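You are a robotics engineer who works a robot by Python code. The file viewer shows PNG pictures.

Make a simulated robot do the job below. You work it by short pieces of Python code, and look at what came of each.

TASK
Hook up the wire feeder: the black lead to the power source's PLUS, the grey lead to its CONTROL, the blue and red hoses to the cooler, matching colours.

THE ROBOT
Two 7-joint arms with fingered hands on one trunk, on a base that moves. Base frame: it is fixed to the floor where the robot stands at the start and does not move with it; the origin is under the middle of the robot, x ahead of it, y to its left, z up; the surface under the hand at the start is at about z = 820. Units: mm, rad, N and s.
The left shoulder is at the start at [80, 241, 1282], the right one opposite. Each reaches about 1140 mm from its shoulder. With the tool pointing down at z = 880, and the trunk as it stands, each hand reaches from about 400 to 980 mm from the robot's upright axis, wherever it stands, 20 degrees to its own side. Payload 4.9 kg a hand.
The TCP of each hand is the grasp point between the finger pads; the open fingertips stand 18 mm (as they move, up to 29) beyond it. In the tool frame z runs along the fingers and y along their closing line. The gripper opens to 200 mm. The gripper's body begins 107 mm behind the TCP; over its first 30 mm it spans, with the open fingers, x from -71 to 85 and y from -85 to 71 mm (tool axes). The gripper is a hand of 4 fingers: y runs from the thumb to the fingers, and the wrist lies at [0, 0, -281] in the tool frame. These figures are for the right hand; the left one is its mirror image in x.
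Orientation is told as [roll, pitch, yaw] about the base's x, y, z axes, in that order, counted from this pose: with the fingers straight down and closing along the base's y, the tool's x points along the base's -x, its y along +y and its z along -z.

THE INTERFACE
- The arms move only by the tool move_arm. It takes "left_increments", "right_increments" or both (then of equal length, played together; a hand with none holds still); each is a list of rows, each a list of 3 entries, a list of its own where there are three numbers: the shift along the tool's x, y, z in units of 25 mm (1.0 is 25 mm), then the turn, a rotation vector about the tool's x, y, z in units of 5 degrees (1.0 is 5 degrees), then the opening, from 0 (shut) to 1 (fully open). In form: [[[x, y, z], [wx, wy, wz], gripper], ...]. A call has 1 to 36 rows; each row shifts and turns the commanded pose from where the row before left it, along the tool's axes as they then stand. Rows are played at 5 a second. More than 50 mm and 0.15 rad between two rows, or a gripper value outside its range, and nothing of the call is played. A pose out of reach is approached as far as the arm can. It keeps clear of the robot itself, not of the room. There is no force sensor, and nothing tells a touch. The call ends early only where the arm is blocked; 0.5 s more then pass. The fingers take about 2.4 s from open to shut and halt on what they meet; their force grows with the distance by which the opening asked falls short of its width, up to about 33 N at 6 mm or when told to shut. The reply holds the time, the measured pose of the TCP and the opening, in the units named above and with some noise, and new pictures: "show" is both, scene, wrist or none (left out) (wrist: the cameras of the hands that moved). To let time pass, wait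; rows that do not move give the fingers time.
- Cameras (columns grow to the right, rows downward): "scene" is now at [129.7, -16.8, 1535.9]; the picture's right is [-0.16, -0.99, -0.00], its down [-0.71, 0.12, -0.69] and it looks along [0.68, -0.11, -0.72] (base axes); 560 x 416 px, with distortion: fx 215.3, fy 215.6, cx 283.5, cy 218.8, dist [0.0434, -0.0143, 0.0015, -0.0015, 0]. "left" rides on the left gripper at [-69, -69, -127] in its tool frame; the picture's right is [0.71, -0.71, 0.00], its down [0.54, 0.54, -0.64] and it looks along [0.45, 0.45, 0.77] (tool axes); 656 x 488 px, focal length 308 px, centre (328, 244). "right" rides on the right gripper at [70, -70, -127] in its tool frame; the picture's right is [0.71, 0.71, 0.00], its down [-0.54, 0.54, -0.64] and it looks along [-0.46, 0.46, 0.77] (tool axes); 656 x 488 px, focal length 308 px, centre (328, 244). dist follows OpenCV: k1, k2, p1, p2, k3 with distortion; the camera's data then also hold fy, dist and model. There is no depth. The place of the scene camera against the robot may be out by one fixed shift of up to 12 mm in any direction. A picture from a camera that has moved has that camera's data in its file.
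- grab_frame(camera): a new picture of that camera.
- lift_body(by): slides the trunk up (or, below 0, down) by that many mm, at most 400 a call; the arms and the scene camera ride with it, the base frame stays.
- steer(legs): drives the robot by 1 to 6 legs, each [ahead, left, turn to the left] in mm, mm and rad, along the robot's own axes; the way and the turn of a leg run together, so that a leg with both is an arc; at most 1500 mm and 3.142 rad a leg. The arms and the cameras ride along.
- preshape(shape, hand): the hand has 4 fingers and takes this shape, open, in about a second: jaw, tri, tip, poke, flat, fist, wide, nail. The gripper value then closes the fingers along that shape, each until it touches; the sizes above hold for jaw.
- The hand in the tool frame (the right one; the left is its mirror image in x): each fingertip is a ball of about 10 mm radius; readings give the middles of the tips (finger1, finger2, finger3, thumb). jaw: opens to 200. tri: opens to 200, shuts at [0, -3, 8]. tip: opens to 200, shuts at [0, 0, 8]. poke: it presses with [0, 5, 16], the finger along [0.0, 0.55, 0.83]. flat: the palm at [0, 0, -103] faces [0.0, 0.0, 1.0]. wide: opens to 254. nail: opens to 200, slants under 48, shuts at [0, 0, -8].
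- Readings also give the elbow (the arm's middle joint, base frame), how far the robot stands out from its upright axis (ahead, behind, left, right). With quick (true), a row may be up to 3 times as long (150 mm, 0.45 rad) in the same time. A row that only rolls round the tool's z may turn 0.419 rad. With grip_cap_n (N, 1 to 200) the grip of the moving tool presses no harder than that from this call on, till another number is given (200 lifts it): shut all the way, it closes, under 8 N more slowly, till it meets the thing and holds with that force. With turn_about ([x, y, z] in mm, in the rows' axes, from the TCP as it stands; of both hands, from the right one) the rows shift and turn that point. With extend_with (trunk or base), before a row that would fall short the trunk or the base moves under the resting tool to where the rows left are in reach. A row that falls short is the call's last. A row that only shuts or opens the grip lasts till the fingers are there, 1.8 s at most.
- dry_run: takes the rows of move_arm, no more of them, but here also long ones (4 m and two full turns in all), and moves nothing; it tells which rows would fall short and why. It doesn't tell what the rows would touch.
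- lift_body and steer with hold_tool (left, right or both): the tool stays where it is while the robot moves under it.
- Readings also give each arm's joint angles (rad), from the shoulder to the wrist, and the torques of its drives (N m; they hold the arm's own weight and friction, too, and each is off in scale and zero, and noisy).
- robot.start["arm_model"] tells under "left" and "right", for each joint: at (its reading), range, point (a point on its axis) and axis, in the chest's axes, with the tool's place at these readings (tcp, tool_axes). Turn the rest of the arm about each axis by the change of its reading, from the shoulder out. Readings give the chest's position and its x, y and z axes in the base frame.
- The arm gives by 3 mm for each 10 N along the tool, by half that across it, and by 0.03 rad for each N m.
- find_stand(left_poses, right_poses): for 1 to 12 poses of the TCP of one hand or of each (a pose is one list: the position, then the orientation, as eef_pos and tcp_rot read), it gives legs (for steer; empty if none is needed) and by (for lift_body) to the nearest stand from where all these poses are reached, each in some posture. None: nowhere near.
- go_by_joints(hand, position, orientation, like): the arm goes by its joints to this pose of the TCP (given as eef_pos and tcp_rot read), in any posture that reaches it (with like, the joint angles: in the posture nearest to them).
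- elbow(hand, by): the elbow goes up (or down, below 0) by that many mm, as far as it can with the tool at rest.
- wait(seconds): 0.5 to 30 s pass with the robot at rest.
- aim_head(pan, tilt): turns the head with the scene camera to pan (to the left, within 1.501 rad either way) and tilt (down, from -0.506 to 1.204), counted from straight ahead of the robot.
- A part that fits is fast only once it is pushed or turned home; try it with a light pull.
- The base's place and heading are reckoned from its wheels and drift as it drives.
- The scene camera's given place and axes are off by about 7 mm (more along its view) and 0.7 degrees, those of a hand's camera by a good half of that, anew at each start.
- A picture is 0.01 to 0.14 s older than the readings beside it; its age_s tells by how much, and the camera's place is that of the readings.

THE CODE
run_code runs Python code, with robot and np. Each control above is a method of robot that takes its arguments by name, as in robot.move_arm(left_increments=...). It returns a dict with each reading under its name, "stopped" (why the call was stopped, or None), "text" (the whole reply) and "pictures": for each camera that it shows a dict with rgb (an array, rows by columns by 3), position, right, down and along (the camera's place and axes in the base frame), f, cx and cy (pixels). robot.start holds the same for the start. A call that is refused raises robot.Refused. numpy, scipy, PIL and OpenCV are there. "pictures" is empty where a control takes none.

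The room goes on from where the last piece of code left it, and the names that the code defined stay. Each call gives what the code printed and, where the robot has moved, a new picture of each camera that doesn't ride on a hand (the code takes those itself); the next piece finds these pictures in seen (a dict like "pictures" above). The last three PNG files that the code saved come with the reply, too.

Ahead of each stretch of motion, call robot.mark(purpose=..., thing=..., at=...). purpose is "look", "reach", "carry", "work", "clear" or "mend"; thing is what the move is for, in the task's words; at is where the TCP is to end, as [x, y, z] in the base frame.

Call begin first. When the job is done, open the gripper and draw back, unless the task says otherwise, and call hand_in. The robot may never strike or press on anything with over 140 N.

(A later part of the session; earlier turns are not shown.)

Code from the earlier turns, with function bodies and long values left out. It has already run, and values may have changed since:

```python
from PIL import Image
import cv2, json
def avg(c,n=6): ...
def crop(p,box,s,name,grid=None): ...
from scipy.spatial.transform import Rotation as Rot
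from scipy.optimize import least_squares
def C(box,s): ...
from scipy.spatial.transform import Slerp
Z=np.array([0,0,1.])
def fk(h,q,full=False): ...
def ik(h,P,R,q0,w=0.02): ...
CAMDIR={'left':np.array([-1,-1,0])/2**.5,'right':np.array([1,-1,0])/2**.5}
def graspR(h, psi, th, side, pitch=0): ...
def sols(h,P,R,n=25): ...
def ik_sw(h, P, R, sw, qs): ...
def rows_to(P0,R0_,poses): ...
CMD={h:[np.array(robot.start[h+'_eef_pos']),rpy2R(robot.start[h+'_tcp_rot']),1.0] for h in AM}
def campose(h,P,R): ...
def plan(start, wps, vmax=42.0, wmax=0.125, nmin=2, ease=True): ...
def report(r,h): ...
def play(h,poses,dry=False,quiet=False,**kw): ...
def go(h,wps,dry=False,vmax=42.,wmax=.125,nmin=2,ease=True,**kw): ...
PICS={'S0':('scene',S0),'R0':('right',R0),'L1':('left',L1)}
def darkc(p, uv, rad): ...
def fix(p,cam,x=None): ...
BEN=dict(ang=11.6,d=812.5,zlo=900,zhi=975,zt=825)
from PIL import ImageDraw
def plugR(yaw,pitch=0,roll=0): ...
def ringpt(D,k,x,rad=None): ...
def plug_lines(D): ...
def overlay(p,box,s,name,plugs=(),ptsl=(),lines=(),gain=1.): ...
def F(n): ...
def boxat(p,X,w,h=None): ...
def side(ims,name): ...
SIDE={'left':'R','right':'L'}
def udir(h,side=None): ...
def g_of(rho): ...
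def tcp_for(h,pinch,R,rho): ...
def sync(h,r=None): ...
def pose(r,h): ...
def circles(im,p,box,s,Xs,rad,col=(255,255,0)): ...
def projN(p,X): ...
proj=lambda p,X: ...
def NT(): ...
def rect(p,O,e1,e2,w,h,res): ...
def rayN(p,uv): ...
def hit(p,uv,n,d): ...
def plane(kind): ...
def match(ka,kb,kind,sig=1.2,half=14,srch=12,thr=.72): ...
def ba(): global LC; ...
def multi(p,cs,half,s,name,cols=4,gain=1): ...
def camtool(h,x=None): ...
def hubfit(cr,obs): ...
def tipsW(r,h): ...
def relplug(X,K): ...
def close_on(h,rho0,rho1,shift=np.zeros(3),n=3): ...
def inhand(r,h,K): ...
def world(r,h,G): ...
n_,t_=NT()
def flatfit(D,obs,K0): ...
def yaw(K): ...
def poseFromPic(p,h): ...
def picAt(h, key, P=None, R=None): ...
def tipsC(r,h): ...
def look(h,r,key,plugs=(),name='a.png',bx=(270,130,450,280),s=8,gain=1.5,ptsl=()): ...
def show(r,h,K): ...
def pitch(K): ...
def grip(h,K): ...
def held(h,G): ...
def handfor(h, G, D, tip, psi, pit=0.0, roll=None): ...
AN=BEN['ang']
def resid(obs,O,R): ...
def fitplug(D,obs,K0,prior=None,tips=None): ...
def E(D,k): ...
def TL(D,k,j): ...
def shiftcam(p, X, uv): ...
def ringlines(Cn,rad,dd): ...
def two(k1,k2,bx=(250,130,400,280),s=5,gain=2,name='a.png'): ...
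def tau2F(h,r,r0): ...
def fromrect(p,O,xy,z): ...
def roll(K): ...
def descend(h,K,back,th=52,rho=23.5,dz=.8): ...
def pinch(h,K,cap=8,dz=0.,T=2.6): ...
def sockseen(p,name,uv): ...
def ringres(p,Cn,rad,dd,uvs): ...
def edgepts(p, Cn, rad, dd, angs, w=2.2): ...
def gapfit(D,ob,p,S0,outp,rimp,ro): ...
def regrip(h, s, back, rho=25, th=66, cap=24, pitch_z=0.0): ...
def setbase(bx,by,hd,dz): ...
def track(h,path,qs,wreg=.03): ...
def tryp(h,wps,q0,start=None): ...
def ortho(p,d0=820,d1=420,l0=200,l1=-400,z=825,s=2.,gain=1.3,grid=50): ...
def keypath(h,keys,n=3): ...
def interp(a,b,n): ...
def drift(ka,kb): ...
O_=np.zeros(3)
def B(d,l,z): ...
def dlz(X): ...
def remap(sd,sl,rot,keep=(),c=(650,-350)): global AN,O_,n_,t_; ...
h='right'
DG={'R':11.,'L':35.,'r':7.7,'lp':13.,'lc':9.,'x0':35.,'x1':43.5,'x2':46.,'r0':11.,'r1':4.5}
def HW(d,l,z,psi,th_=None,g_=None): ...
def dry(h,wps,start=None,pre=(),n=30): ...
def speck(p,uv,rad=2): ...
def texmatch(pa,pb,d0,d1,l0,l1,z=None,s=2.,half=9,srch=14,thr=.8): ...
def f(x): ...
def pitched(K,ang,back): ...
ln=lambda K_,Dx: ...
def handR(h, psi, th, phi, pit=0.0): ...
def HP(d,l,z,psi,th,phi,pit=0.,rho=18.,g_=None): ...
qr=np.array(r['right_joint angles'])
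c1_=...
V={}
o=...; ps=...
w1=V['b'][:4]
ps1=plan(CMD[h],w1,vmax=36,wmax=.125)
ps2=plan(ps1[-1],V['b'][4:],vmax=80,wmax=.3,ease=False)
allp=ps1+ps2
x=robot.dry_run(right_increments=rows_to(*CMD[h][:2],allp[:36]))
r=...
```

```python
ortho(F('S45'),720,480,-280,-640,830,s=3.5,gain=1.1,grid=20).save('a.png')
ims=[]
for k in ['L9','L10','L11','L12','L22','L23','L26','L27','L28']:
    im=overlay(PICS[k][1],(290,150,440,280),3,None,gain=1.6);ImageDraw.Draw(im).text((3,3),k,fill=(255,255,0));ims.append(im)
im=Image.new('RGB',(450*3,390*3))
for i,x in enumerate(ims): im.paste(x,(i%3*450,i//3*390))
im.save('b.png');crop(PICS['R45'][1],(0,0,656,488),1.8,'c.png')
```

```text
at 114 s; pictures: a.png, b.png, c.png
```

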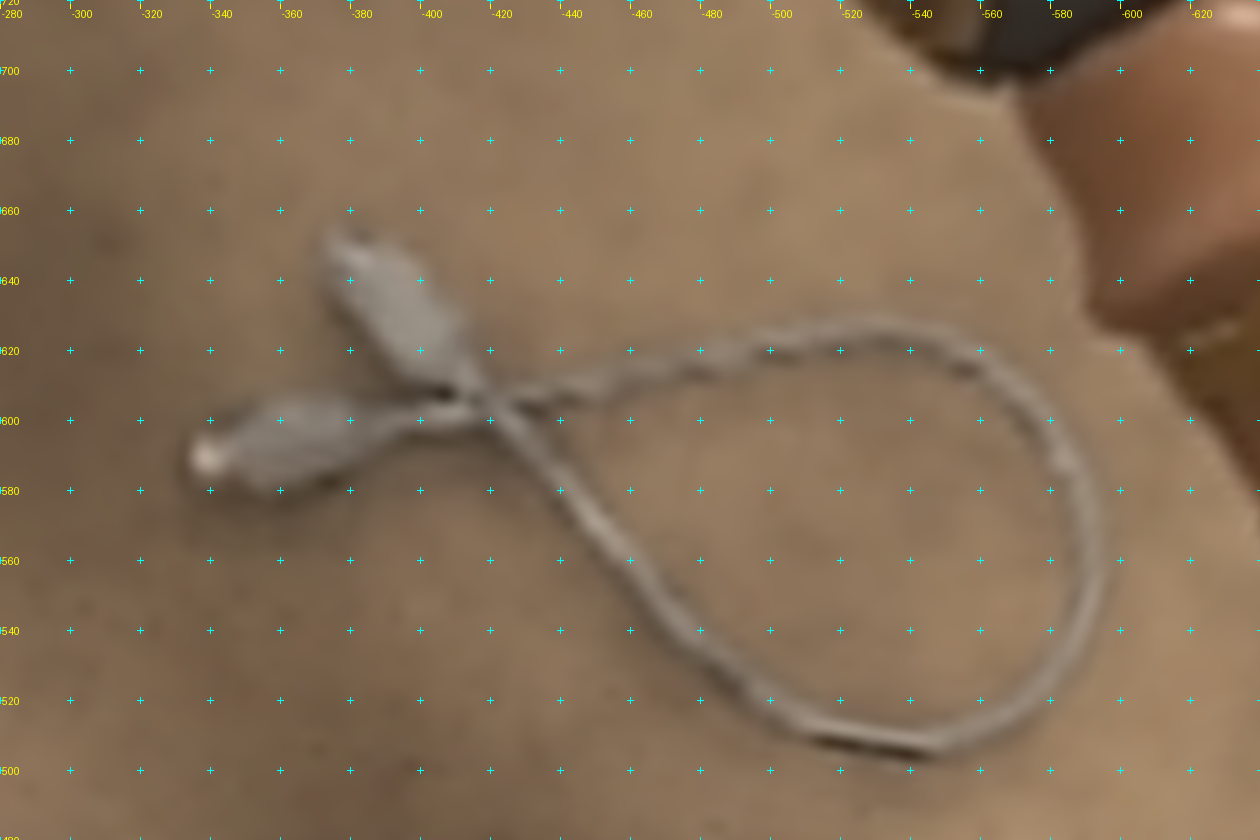

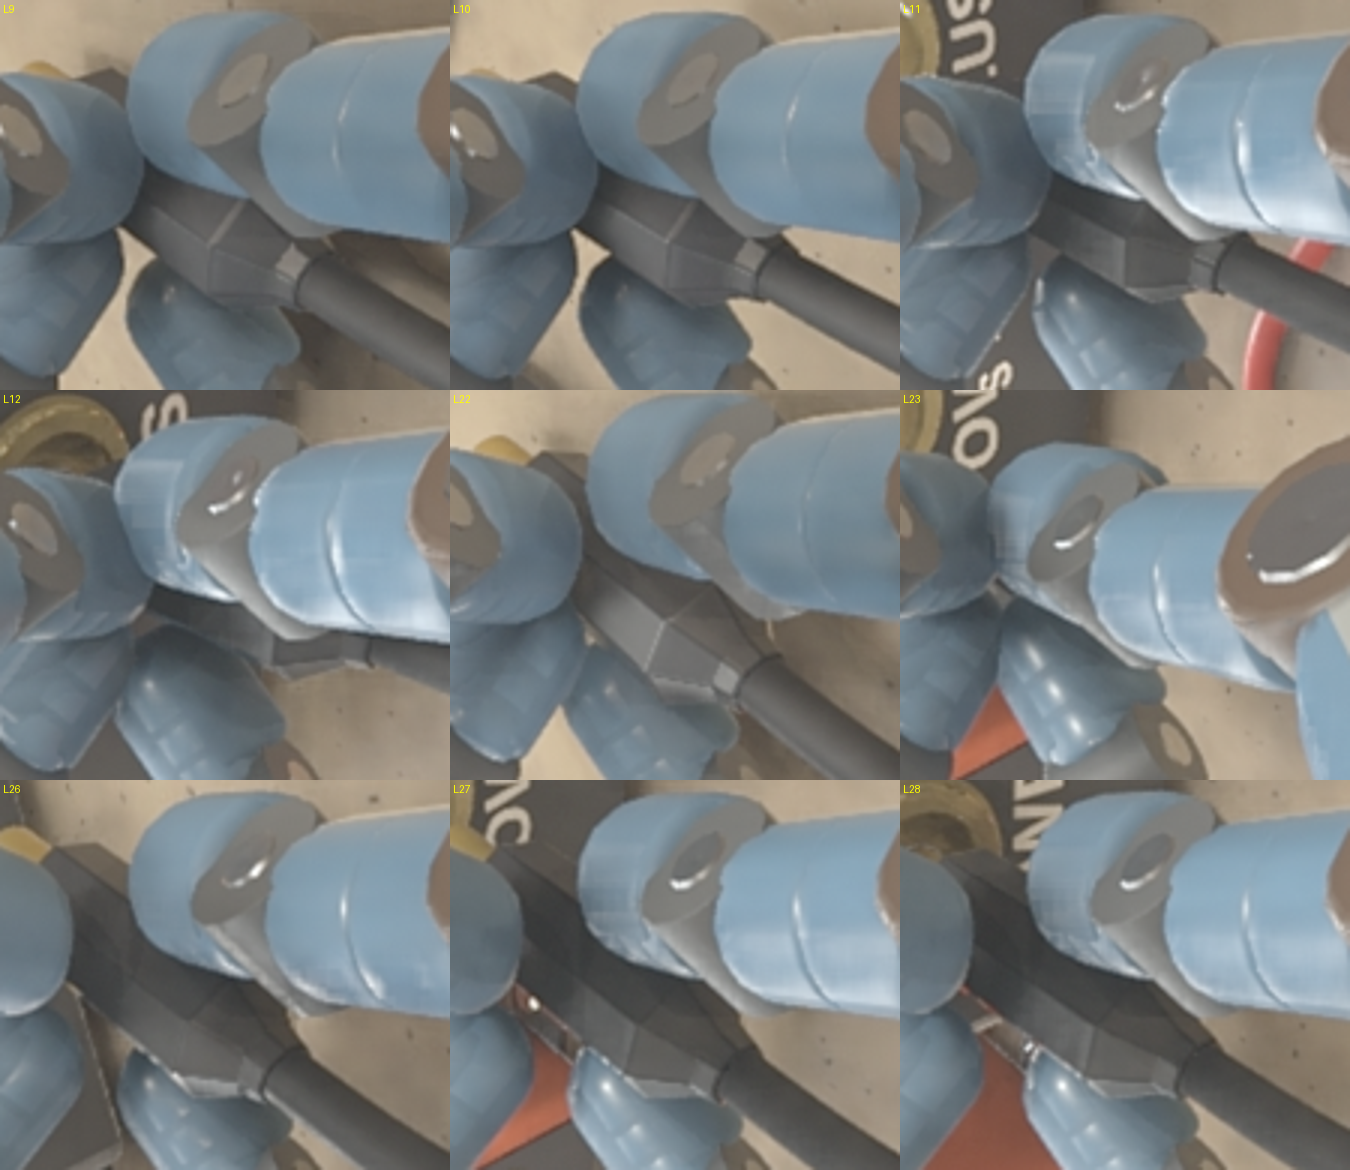

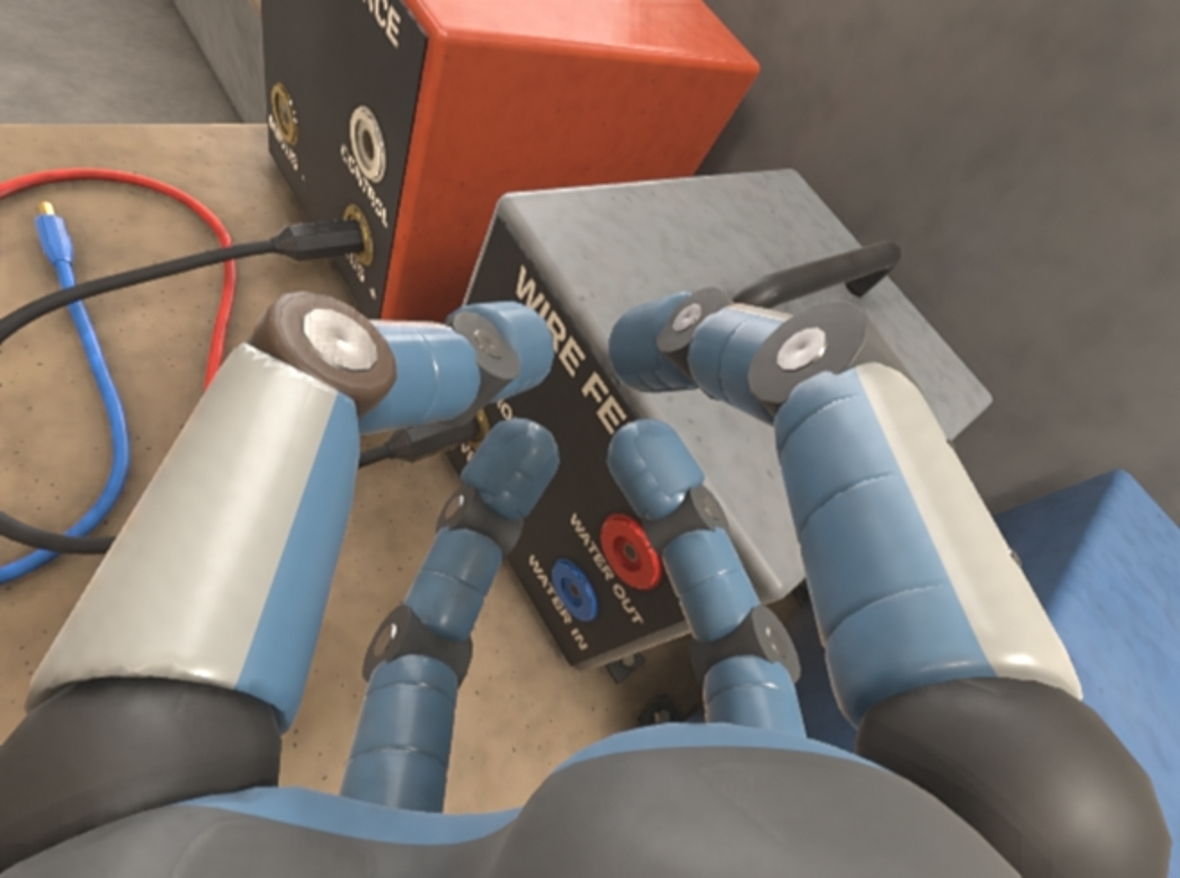

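```python
ct=camtool('right');cc=C((0,0,656,488),1.8)
def joint(u1,u3,uT,u2):
    f=lambda x:np.r_[proj(ct,[x[0],-x[1],x[2]])-cc(*u1),proj(ct,[-x[0],-x[1],x[2]])-cc(*u3),proj(ct,[x[1],-x[0],x[2]])-cc(*uT),proj(ct,[x[1],x[0],x[2]])-cc(*u2)]
    s=least_squares(f,[50,10,-30]);print('r,w,z',s.x,'res',s.fun.round(1));return s.x
PIP=joint((800,350),(392,637),(340,342),(770,636));DIP=joint((686,316),(447,511),(488,343),(710,511))
cc=C((0,0,656,488),2)
print('open');joint((1150,282),(355,795),(125,275),(925,795));joint((1087,125),(380,683),(192,115),(912,683))
side([overlay(F('S44'),(340,240,410,310),10,None,gain=1.2),overlay(F('S45'),(235,215,305,285),10,None,gain=1.2)],'a.png')
```

```text
r,w,z [ 63.37   9.13 -46.55] res [ 3.1 -1.5 -0.8 -0.8  2.9  1.8 -0.3  0.5]
r,w,z [ 42.51  11.5  -16.47] res [-4.6  7.2  2.2  0.4 -3.7 -8.3  0.9  1. ]
open
r,w,z [ 92.19   9.24 -58.04] res [-1.4  0.1  1.4 -1.7 -2.1  1.   2.8 -0.8]
r,w,z [105.24  10.16 -21.05] res [ 0.6 -0.9 -0.3 -1.2  0.   1.6  0.9 -0.2]
at 114 s; pictures: a.png
```

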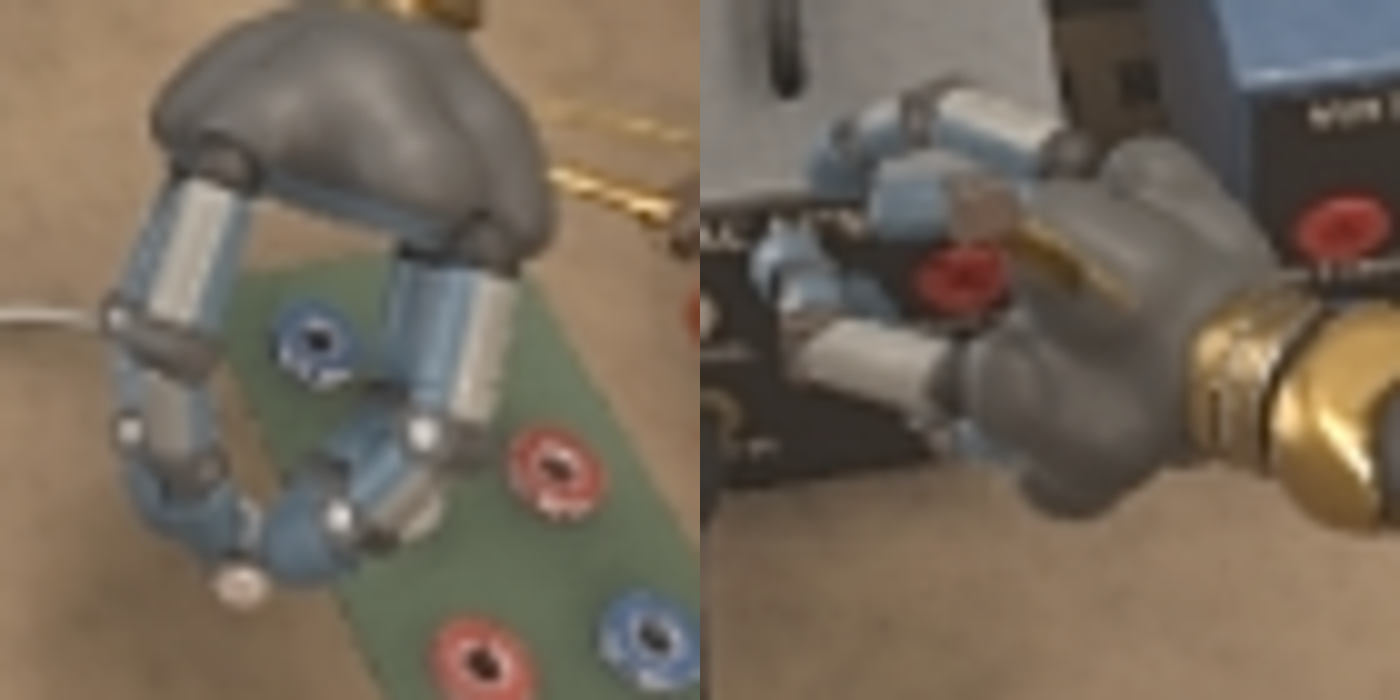

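```python
def graspR(h,psi,th,side,pitch=0):
    ps,t=np.radians(psi),np.radians(th+pitch)
    a=np.array([np.cos(ps),np.sin(ps),0]);v=np.cross(Z,a)
    z=np.sin(t)*a-np.cos(t)*Z;u=np.cos(t)*a+np.sin(t)*Z
    c={'L':v,'R':-v,'T':u,'B':-u}[side];ez=np.array([0,0,1.]);ct=CAMDIR[h]
    return np.c_[c,np.cross(z,c),z]@np.c_[ct,np.cross(ez,ct),ez].T
SIDE['right']='B'
def HV(d,l,z,psi,th,g_=None,rho=-21.,phi=0,pit=0.):
    # (d,l,z): the middle between the two FRONT tips
    R_=handR(h,psi,th,phi,pit);return (tcp_for(h,B(d,l,z),R_,rho),R_,CMD[h][2] if g_ is None else g_)
KA=(B(641.8,-382.5,833),plugR(AN+43,-4));KB=(B(591.2,-347.3,832),plugR(AN+100))
a=KA[1][:,0]*[1,1,0];Rv=graspR(h,yaw(KA),0,'B');Pl=tcp_for(h,KA[0]-a*22+Z*52,Rv,28)
qr=np.array(r['right_joint angles'])
wps=[(B(700,-330,1020),Slerp([0,1],Rot.from_matrix(np.array([CMD[h][1],Rv])))(.5).as_matrix(),g_of(24)),(Pl,Rv,g_of(28))]
rest=[HV(690,-350,835,43,3),HV(690,-340,900,35,7),HV(720,-200,985,10,7),HV(750,-28,975,0,7),HV(790,-28,973,0,14)]
ps=dry(h,wps+rest,n=36);o=track(h,[x[:2] for x in ps],qr)
for x,y in list(zip(o,ps))[1::3]: print('  ',x[0].round(2),round(x[1],2),round(x[2],1),dlz(x[3]).round(),dlz(y[0]-y[1][:,2]*281).round())
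```

```text
35 ['every row is in reach']
   [ 1.2   0.72 -1.87  2.05  0.81 -0.52  1.66] 0.52 0.0 [ 307. -821. 1138.] [ 584. -516. 1178.]
   [ 1.01  1.13 -1.96  1.97  1.22 -0.31  1.32] 0.59 0.1 [ 412. -884. 1276.] [ 628. -540. 1191.]
   [ 0.94  1.2  -1.93  1.89  1.64 -0.49  0.7 ] 0.64 0.0 [ 443. -877. 1307.] [ 668. -544. 1207.]
   [ 0.86  1.25 -1.91  1.83  1.71 -0.68  0.39] 0.65 0.0 [ 472. -861. 1329.] [ 696. -530. 1218.]
   [ 0.76  1.33 -1.93  1.79  1.7  -0.83  0.17] 0.63 0.0 [ 506. -837. 1359.] [ 712. -501. 1229.]
   [ 0.65  1.4  -1.98  1.78  1.64 -0.94  0.02] 0.58 0.0 [ 539. -803. 1391.] [ 711. -458. 1236.]
   [ 0.53  1.47 -2.07  1.8   1.5  -1.01 -0.07] 0.5 0.0 [ 568. -760. 1415.] [ 687. -410. 1226.]
   [ 0.41  1.41 -2.2   1.74  1.24 -0.98 -0.05] 0.36 0.0 [ 582. -711. 1385.] [ 653. -377. 1149.]
   [ 0.42  1.44 -2.1   1.84  1.16 -1.04  0.25] 0.46 0.0 [ 584. -717. 1402.] [ 643. -357. 1205.]
   [ 0.21  1.45 -1.94  1.7   1.27 -1.19  0.58] 0.62 0.0 [ 608. -625. 1413.] [ 660. -240. 1266.]
   [-0.07  1.41 -1.86  1.37  1.34 -1.24  0.67] 0.71 0.0 [ 603. -498. 1397.] [ 680. -112. 1267.]
   [-0.31  1.38 -1.85  1.01  1.3  -1.19  0.65] 0.72 0.0 [ 572. -398. 1385.] [ 700.  -28. 1248.]
at 114 s; pictures: scene
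```

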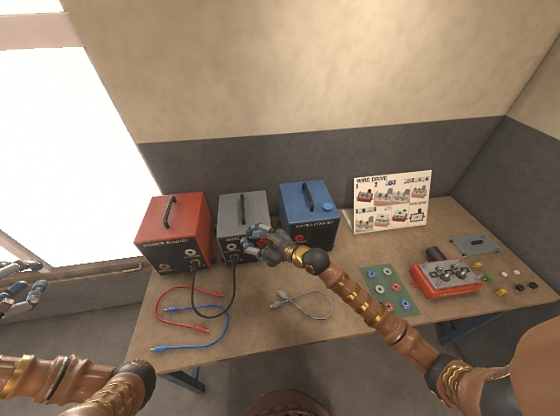

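```python
robot.mark(purpose='mend',thing='grey lead',at=(Pl-Z*52).round().tolist())
wps=[(B(690,-335,1010),wps[0][1],g_of(24)),(Pl,Rv,g_of(28))]
r=go(h,wps)
p=look(h,r,'R46',[(DG,*KA),(DG,*KB)],'a.png',(200,60,440,300),5,1.)
PICS['S46']=('scene',avg('scene',6));crop(PICS['R46'][1],(0,0,656,488),1.8,'b.png')
```

```text
right t 119.3 stopped None pos [ 714.2 -219.3  892.2] err [ 2.42  1.78 -0.8 ] rot err deg [-0.25  0.07 -0.25] w 57.1
  q [0.382, 1.515, -2.244, 1.813, 1.312, -0.939, 0.002] elbow [729.8, -551.0, 1427.2] chest z 1477.1
  tips [[38.7, -0.7, 7.7], [0.2, 38.6, 9.1], [-39.4, 0.2, 8.5], [-0.3, -38.8, 8.4]]
  cam-derived err [ 0.9   1.09 -0.77]
at 119 s; pictures: scene, a.png, b.png
```

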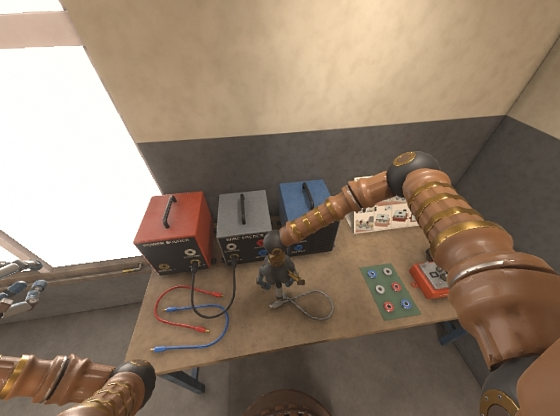

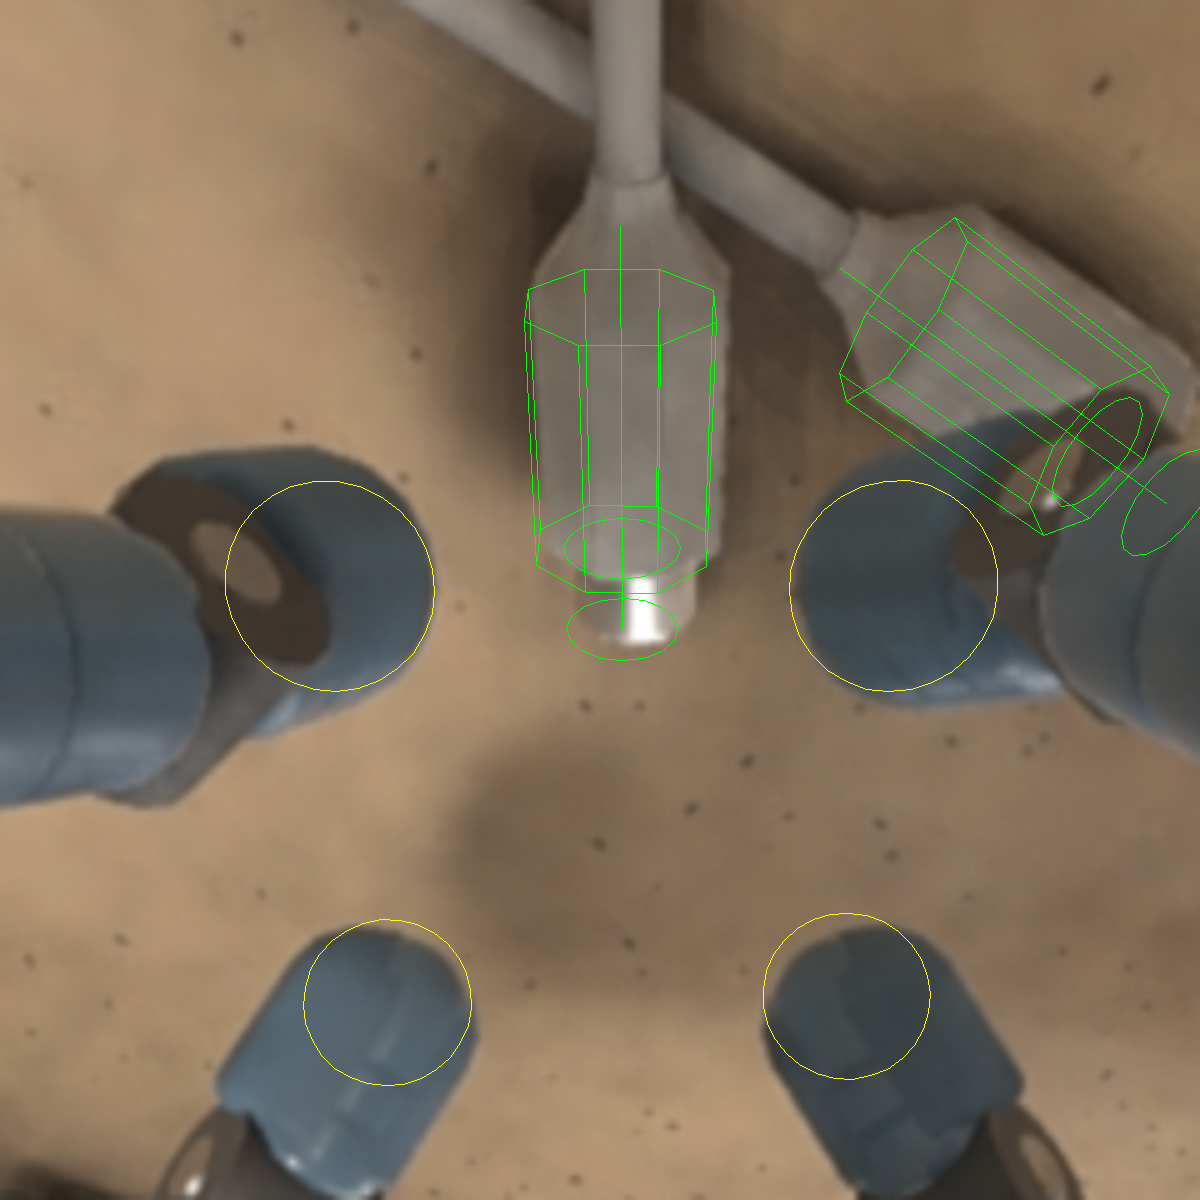

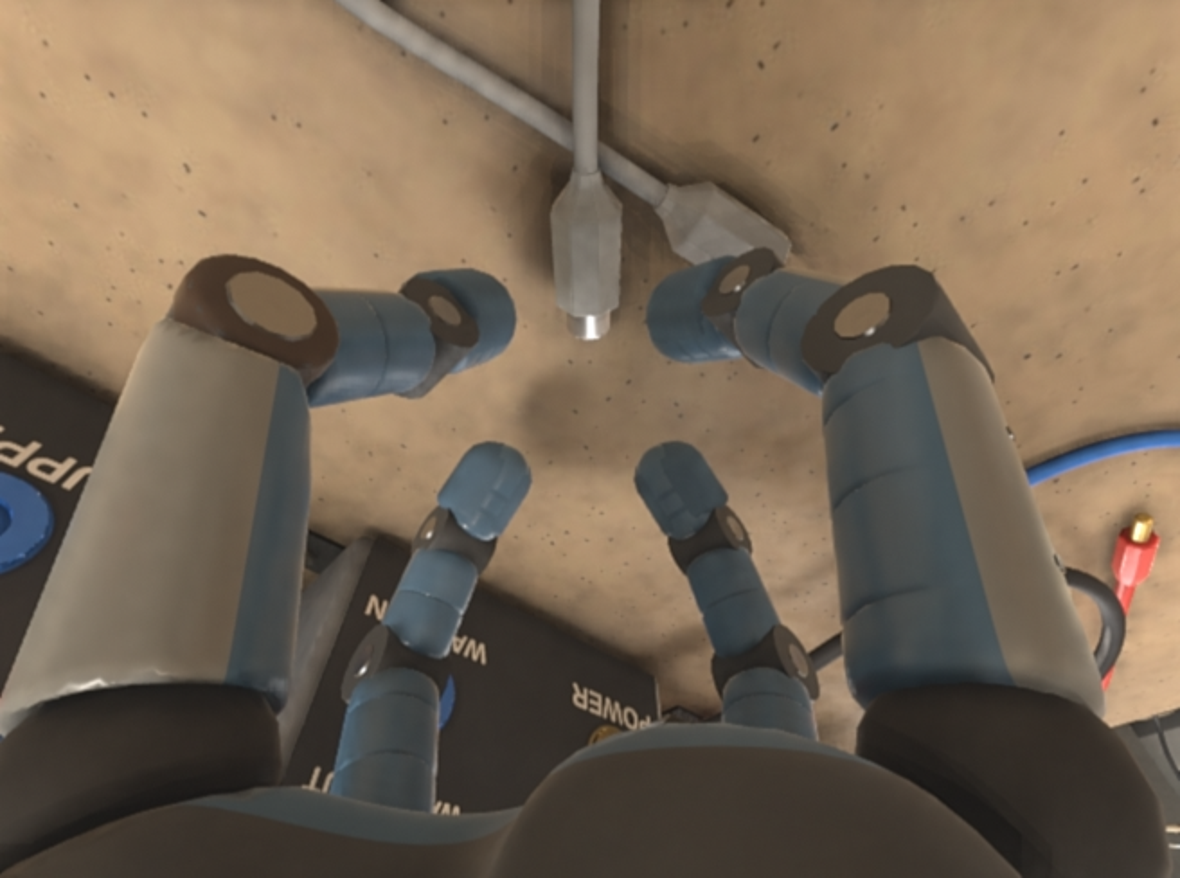

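```python
c=C((200,60,440,300),5)
ob=[(p,E(DG,1),c(729,290)),(p,E(DG,1),c(721,530)),(p,E(DG,6),c(531,290)),(p,E(DG,6),c(540,520),.8),(p,ringpt(DG,1,-32),c(729,268),.8),(p,ringpt(DG,6,-32),c(533,272),.8),(p,ringpt(DG,1,0),c(719,552),.8),(p,np.array([12.5,0,7.7]),c(635,645),.8),(p,np.array([-44,0,4.]),c(630,184),.8)]
KA=fitplug(DG,ob,KA,prior=[6,6,.5,10,3,6]);print(dlz(KA[0]),roll(KA))
ob=[(p,E(DG,1),c(1080,272),.8),(p,np.array([-44,0,0.]),c(835,243),.8),(p,ringpt(DG,1,-32),c(975,207),1.),(p,ringpt(DG,6,-32),c(848,372),1.5),(p,ringpt(DG,1,0),c(1190,360),1.)]
KB=fitplug(DG,ob,KB,prior=[6,6,.3,5,1,6]);print(dlz(KB[0]))
print('gB in gA',[relplug(KB[0]+KB[1][:,0]*x,KA).round(1) for x in (0,-32,-44)])
overlay(p,(280,60,460,210),7,'a.png',[(DG,*KA),(DG,*KB)],lines=ln(KA,DG)+ln(KB,DG),gain=1.1)
def segd(X,A_,B_): t=np.clip((X-A_)@(B_-A_)/((B_-A_)@(B_-A_)),0,1);return np.linalg.norm(X-A_-t*(B_-A_))
for x in (-6,-9,-12,-15,-20): print(x,[round(segd(KA[0]+KA[1]@[x,y,0],KB[0],KB[0]-KB[1][:,0]*32),1) for y in (23,21)])
```

```text
fit d [-3.32  1.57  0.41  1.52 -4.58  0.67] sd [0.49 0.4  0.47 3.89 1.77 0.52] res [ 1.3  0.6 -1.7 -1.4 -0.6  3.9  0.2  2.7  0.1 -2.2 -0.5 -0.9 -0.2 -3.8] yaw,pitch 56.8 0.6
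[ 638.32 -383.59  833.64] 1.535896168841087
fit d [-0.31  4.54 -0.01 -3.2  -0.24  3.02] sd [0.39 0.65 0.3  3.85 0.98 0.98] res [ 1.6 -1.2 -1.9  0.7  0.8  2.3  1.5  0.3 -1. ] yaw,pitch 116.2 0.2
[ 586.79 -348.39  831.99]
gB in gA [array([-13.1,  61. ,  -3.2]), array([-29.3,  33.4,  -2.3]), array([-35.4,  23.1,  -2. ])]
-6 [np.float64(25.5), np.float64(26.5)]
-9 [np.float64(22.9), np.float64(23.9)]
-12 [np.float64(20.4), np.float64(21.5)]
-15 [np.float64(17.9), np.float64(19.1)]
-20 [np.float64(14.2), np.float64(15.7)]
at 119 s; pictures: a.png
```

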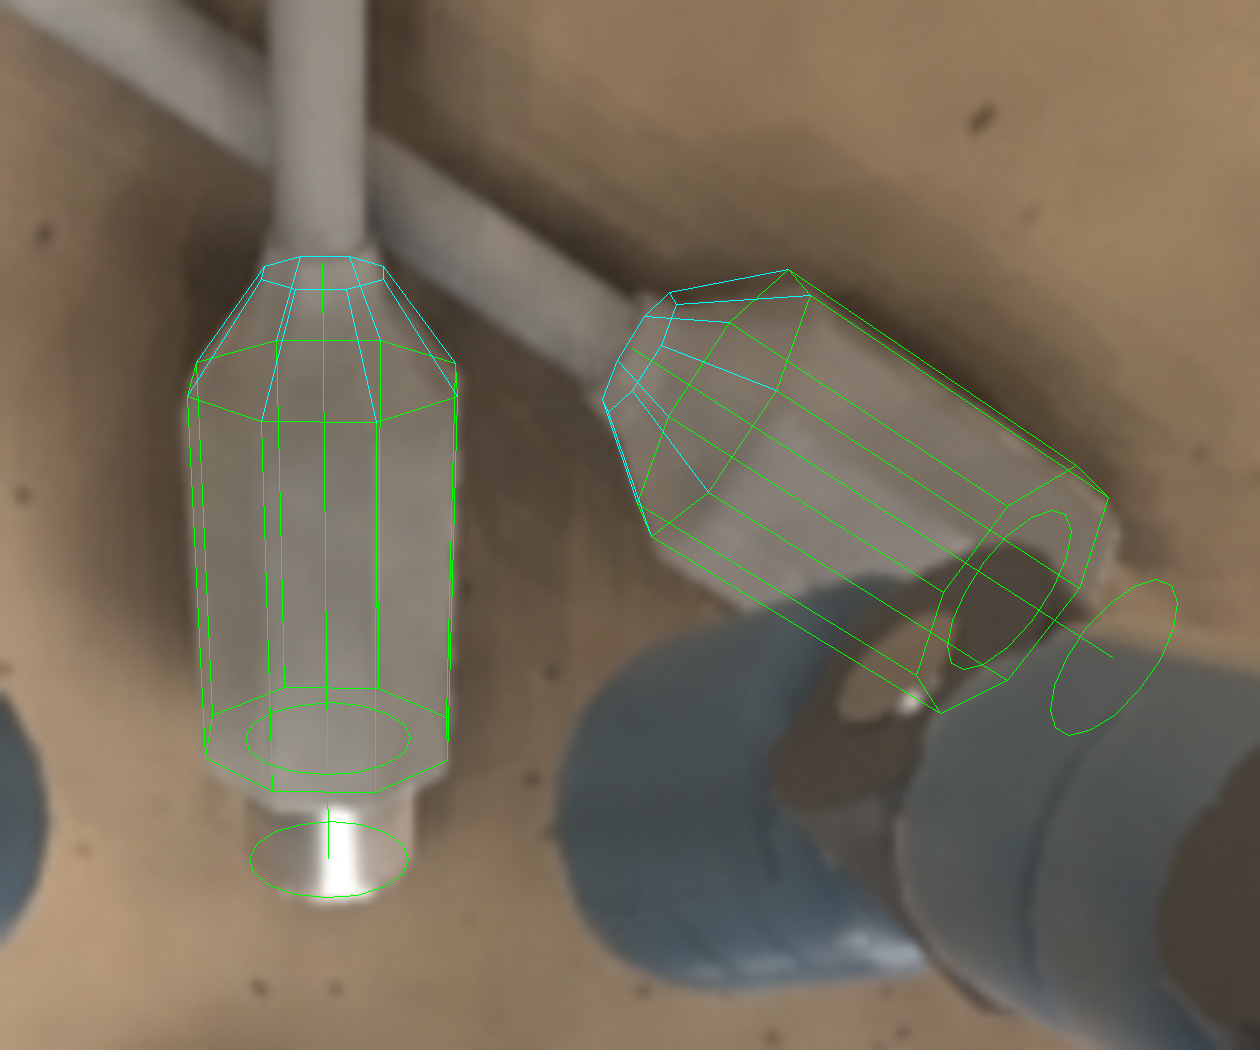

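```python
def camoff(p,ref,d0,d1,l0,l1,s=1.,half=12,thr=.6,rot=False):
    q=dict(p,rgb=cv2.GaussianBlur(p['rgb'],(0,0),1.2)) if s<=1 else p
    M=texmatch(ref,q,d0,d1,l0,l1,s=s,half=half,srch=8,thr=thr)
    def f(x):
        Rr=Rot.from_rotvec(np.radians(x[3:])).as_matrix();q=dict(p,position=p['position']+B(*x[:3])-O_,right=Rr@p['right'],down=Rr@p['down'],along=Rr@p['along'])
        return np.r_[((projN(q,M[:,:3])-M[:,3:5])/.8).ravel(),x[3:]/.15]
    s_=least_squares(f,np.zeros(6),loss='soft_l1');print(len(M),'camera offset d,l,z',s_.x[:3].round(2),'rot',s_.x[3:].round(2),'sd',np.sqrt(np.diag(np.linalg.inv(s_.jac.T@s_.jac)))[:3].round(2),'rms',s_.fun.std().round(2));return s_.x[:3]
def texmatch(pa,pb,d0,d1,l0,l1,z=None,s=2.,half=9,srch=14,thr=.8):
    z=BEN['zt'] if z is None else z;O=B(d0,l0,z);w,hh=int((l0-l1)*s),int((d0-d1)*s);A,B_=[rect(q,O,-t_,-n_,w,hh,1/s) for q in (pa,pb)]
    def ok(I):
        I=I.astype(float);m=(I[...,0]>I[...,2]*1.25)&(I[...,0]<I[...,1]*1.35)&(I[...,0]>85)&(I[...,1]>I[...,2]*1.12);return cv2.blur(m.astype(np.float32),(2*half+7,2*half+7))>.985
    hp=lambda I:cv2.GaussianBlur(I.astype(np.float32).mean(2),(0,0),1.2)-cv2.GaussianBlur(I.astype(np.float32).mean(2),(0,0),5)
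    a_,b_=hp(A),hp(B_);m=ok(A)&ok(B_);e=half+srch+1;m[:e]=m[-e:]=0;m[:,:e]=m[:,-e:]=0
    cs=cv2.goodFeaturesToTrack(a_,150,.03,10,mask=m.astype(np.uint8),blockSize=5);out=[]
    for x,y in ([] if cs is None else cs.reshape(-1,2).astype(int)):
        rr=cv2.matchTemplate(b_[y-half-srch:y+half+srch+1,x-half-srch:x+half+srch+1],a_[y-half:y+half+1,x-half:x+half+1],cv2.TM_CCOEFF_NORMED);j,i=np.unravel_index(rr.argmax(),rr.shape)
        if rr[j,i]<thr or min(i,j)==0 or max(i,j)==2*srch: continue
        sp=lambda l,c,r:.5*(l-r)/(l-2*c+r);dx,dy=i-srch+sp(*rr[j,i-1:i+2]),j-srch+sp(*rr[j-1:j+2,i])
        out.append(np.r_[O-t_*x/s-n_*y/s,projN(pb,O-t_*(x+dx)/s-n_*(y+dy)/s),dx/s,dy/s])
    out=np.array(out).reshape(-1,7)
    return out[np.linalg.norm(out[:,5:]-np.median(out[:,5:],0),axis=1)<3.5] if len(out) else out
for ref in ('R39','R40','R0'): camoff(p,F(ref),800,430,-170,-580)
```

```text
96 camera offset d,l,z [ 2.83  2.75 -0.89] rot [-0.21  0.21 -0.14] sd [0.35 0.37 0.2 ] rms 0.94
77 camera offset d,l,z [ 3.46  3.2  -1.01] rot [-0.2   0.04 -0.26] sd [0.36 0.39 0.21] rms 0.92
10 camera offset d,l,z [ 1.08  1.73 -1.74] rot [-0.08  0.04 -0.23] sd [0.65 0.79 0.48] rms 0.68
at 119 s; pictures: none, as the robot has not moved
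```

```python
CMD[h][0]=CMD[h][0]-Z*1.;DG.update(R=11.2,r0=11.2,L=33.,x0=33.,lp=12.,x1=41.3,x2=45.)
KA=(KA[0]+KA[1][:,0]*1.-Z*1.2,plugR(yaw(KA)));KB=(KB[0]-Z*.5,KB[1])
a=KA[1][:,0];Rv=graspR(h,yaw(KA),3,'B');pin=KA[0]-a*10.3;pin[2]=832.7;Pg=tcp_for(h,pin,Rv,23.2);g=g_of(23.9)
ps=plan(CMD[h],[(Pg+Z*22,Rv,g),(Pg+Z*2,Rv,g)],vmax=18,wmax=.08)+[(Pg,Rv,g)]
r=play(h,ps);show(r,h,KA)
p=look(h,r,'R47',[(DG,*KA),(DG,*KB)],'a.png',(220,100,440,300),5,1.)
camoff(p,F('R39'),800,430,-170,-580)
```

```text
right t 120.9 stopped None pos [ 712.  -214.2  843.5] err [-0.64  2.51  1.6 ] rot err deg [-0.49  0.66 -0.09] w 46.6
  q [0.405, 1.396, -2.248, 1.747, 1.187, -0.922, -0.012] elbow [721.2, -555.8, 1377.4] chest z 1478.5
  tips [[30.6, 0.7, 7.0], [0.7, 33.0, 8.5], [-32.6, 0.5, 8.4], [-0.1, -32.6, 8.0]]
120.9 w 46.6 [[-8.3, 22.1, 1.4], [35.7, 23.8, 2.2], [36.3, -22.7, 2.3], [-10.1, -23.1, 0.3]] [[30.6, 0.7, 7.0], [0.7, 33.0, 8.5], [-32.6, 0.5, 8.4], [-0.1, -32.6, 8.0]] err [-0.6  2.5  1.6]
  cam-derived err [0.96 0.69 2.23]
50 camera offset d,l,z [2.51 3.85 3.82] rot [-0.64  0.6  -0.11] sd [0.54 0.52 0.5 ] rms 1.68
at 121 s; pictures: scene, a.png
```

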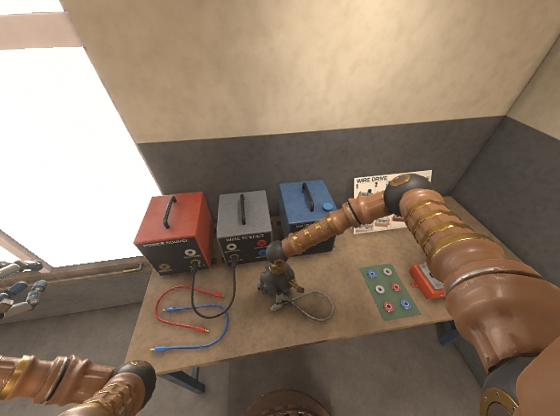

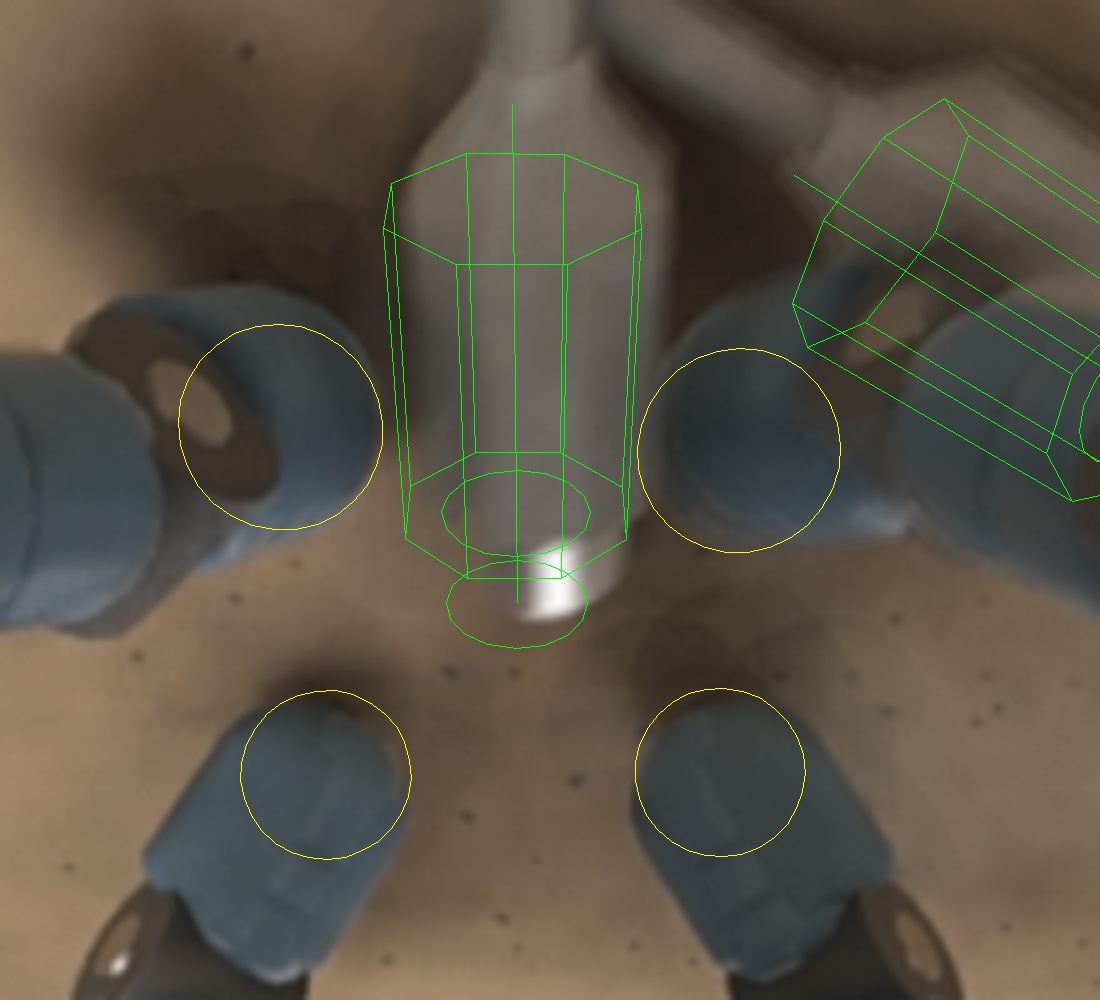

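```python
x=robot.grab_frame(camera='right');print(x['text'][:300])
p=look(h,r,'R47',[(DG,*KA),(DG,*KB)],'a.png',(220,60,460,300),5,1.3)
camoff(p,F('R39'),800,430,-170,-580)
```

```text
taken
  cam-derived err [0.92 0.83 2.23]
50 camera offset d,l,z [2.31 4.   3.93] rot [-0.67  0.62 -0.14] sd [0.53 0.57 0.42] rms 1.66
at 121 s; pictures: a.png
```

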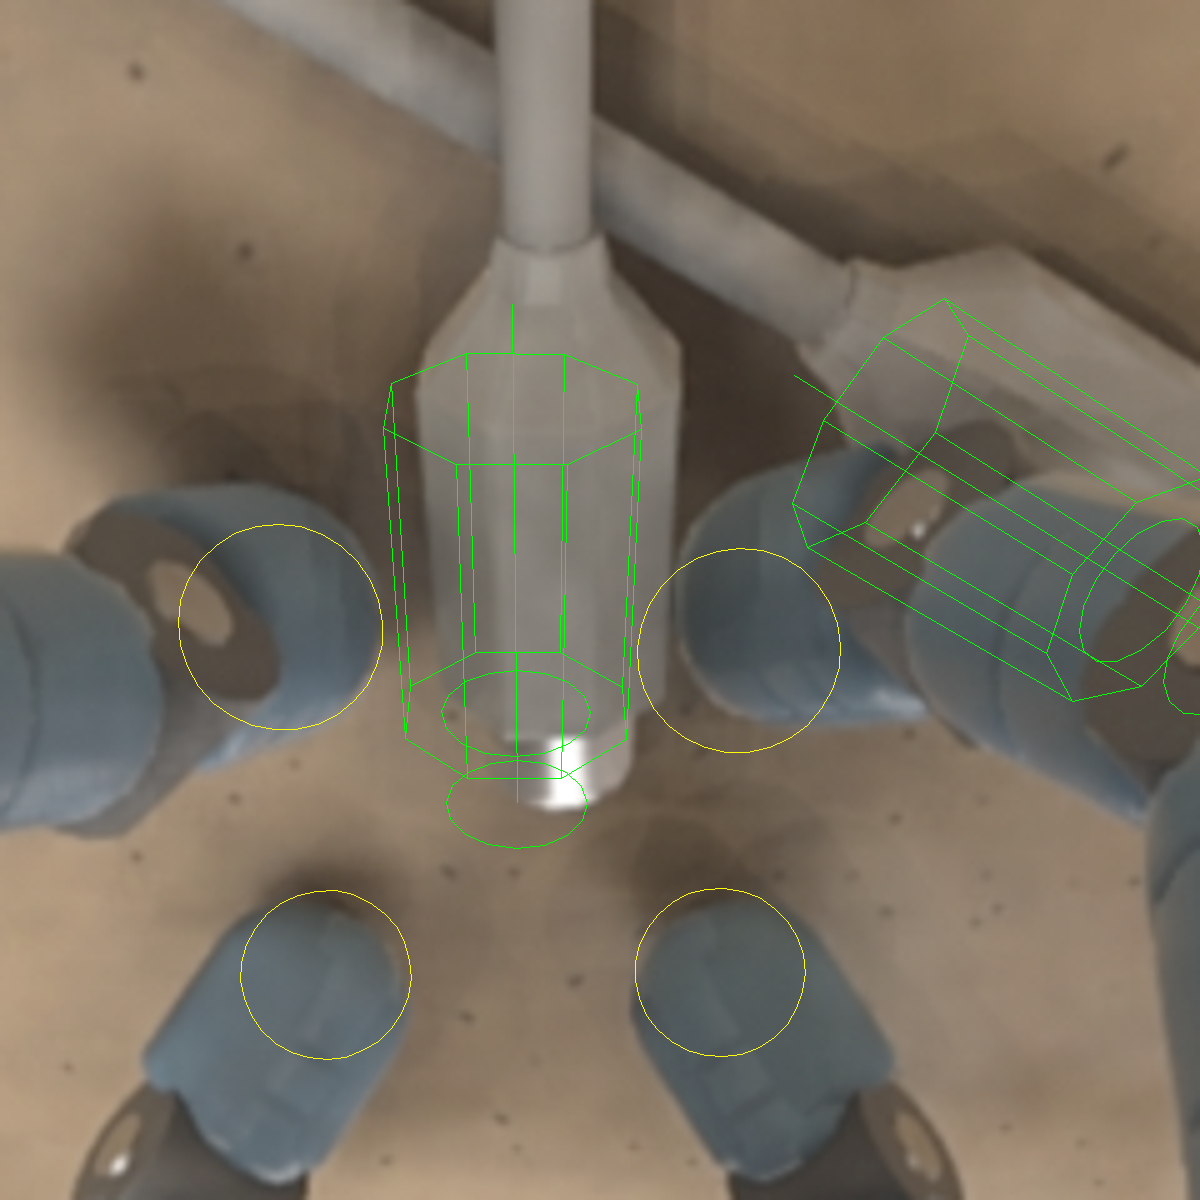

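```python
def rd(h,r): return picAt(h,'R47',*pose(r,h))
pc=fix(PICS['R47'][1],'right');camoff(pc,F('R39'),800,430,-170,-580)
Pm,Rm=poseFromPic(PICS['R47'][1],h);print(Pm-CMD[h][0],np.degrees(Rot.from_matrix(Rm@CMD[h][1].T).as_rotvec()),r['right_joint torques'])
c=C((220,60,460,300),5)
ob=[(pc,E(DG,1),c(680,420)),(pc,E(DG,1),c(667,680)),(pc,E(DG,6),c(418,410)),(pc,E(DG,6),c(440,640),.8),(pc,ringpt(DG,2,-33),c(681,347),.8),(pc,ringpt(DG,5,-33),c(424,352),1.2),(pc,ringpt(DG,1,0),c(665,700),.8),(pc,np.array([0,0,11.2]),c(555,737),.6),(pc,np.array([-45,0,4.]),c(548,252),.8)]
KA2=fitplug(DG,ob,KA,prior=[6,6,3,5,3,6]);print(dlz(KA2[0]))
ob=[(pc,E(DG,1),c(1120,310),.8),(pc,np.array([-45,0,0.]),c(825,300),.8),(pc,ringpt(DG,2,-33),c(1005,245),1.5)]
KB2=fitplug(DG,ob,KB,prior=[6,6,.3,3,1,4]);print(dlz(KB2[0]))
tp=Pm+np.array(r['right_fingertips'])@Rm.T;print(relplug(tp,KA2).round(1),relplug(tp,KB2).round(1),tp[:,2])
overlay(pc,(280,80,460,240),7,'a.png',[(DG,*KA2),(DG,*KB2)],lines=ln(KA2,DG)+ln(KB2,DG),gain=1.3)
```

```text
60 camera offset d,l,z [0.05 2.66 0.5 ] rot [-0.24 -0.01  0.02] sd [0.31 0.38 0.27] rms 1.52
[0.92 0.83 2.23] [-0.41  0.76 -0.14] [-0.55, 25.92, 9.39, 1.78, 0.12, 0.06, 0.03]
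fit d [-2.14  3.95 -0.36  2.03  4.79  1.33] sd [0.52 0.22 0.77 1.42 1.21 0.34] res [ 0.5  0.  -1.1 -0.  -1.  -0.8  0.6 -1.1  0.3 -0.2 -0.4  1.5 -0.3  0.2] yaw,pitch 58.2 -4.8
[ 634.77 -381.52  832.09]
fit d [ 3.03  7.22  0.02 -2.14 -0.11  2.86] sd [0.42 0.81 0.3  2.54 0.99 1.28] res [ 0.9  0.8  0.1 -0.6 -1.7] yaw,pitch 119.0 0.1
[ 579.08 -347.07  831.12]
[[ -4.9  18.2   3.3]
 [ 39.   18.9   7.2]
 [ 38.3 -27.6   8.6]
 [ -7.8 -27.    3.3]] [[-34.8 -31.7   2.4]
 [-12.9 -69.8  -0.9]
 [-53.9 -91.7  -3.1]
 [-75.7 -50.9  -0.7]] [836.47 836.7  836.49 835.08]
at 121 s; pictures: a.png
```

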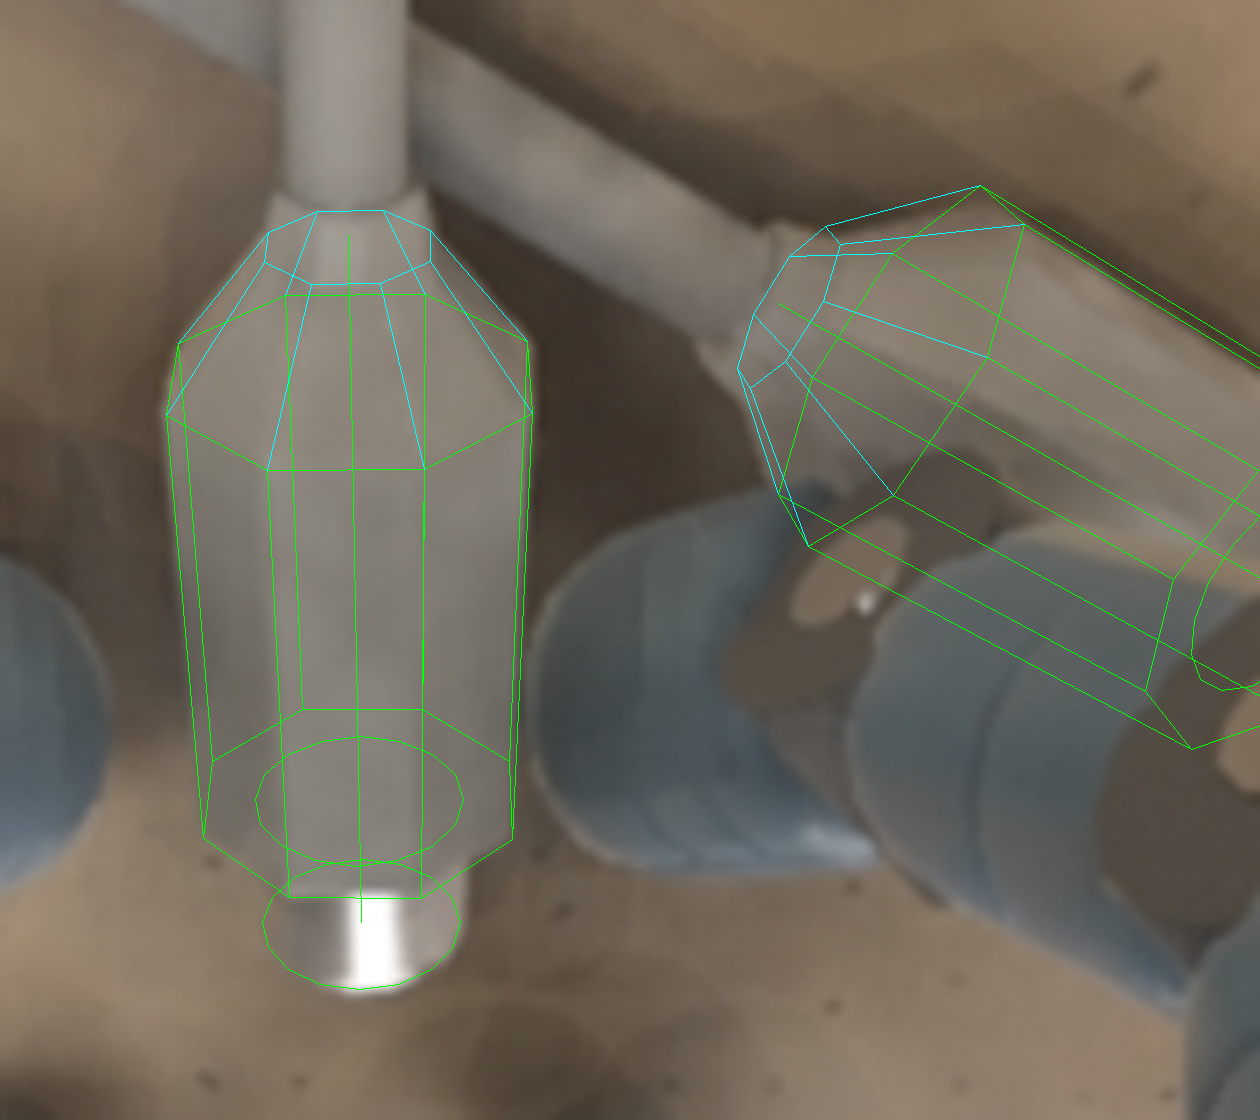

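```python
CMD[h][0]=CMD[h][0]+np.array([.9,.8,2.4])
KA=KA2;a=plugR(yaw(KA))[:,0];Rv=graspR(h,yaw(KA),3,'B');pin=KA[0]-a*10.3;pin[2]=833.;Pg=tcp_for(h,pin,Rv,23.2);print(Pg-CMD[h][0])
r=play(h,[(Pg,Rv,CMD[h][2])]*2+[(Pg,Rv,.16)]*6,grip_cap_n=10);show(r,h,KA)
p=look(h,r,'R48',[(DG,*KA)],'a.png',(220,60,460,300),5,1.3)
```

```text
[-5.64 -0.26 -2.1 ]
right t 123.8 stopped None pos [ 708.5 -216.5  839. ] err [ 0.6  -0.33 -3.2 ] rot err deg [-0.21  0.13 -0.19] w 34.3
  q [0.405, 1.391, -2.258, 1.759, 1.155, -0.916, -0.003] elbow [720.3, -559.3, 1374.4] chest z 1478.4
  tips [[25.4, 3.6, 6.1], [0.5, 14.0, 1.3], [-13.7, 0.3, 0.4], [-0.2, -22.9, 6.0]]
123.8 w 34.3 [[-2.9, 20.6, 2.2], [21.2, 10.7, 10.7], [21.4, -9.0, 12.4], [-3.5, -16.2, 3.6]] [[25.4, 3.6, 6.1], [0.5, 14.0, 1.3], [-13.7, 0.3, 0.4], [-0.2, -22.9, 6.0]] err [ 0.6 -0.3 -3.2]
  cam-derived err [-1.45  0.53 -3.3 ]
at 124 s; pictures: scene, a.png
```

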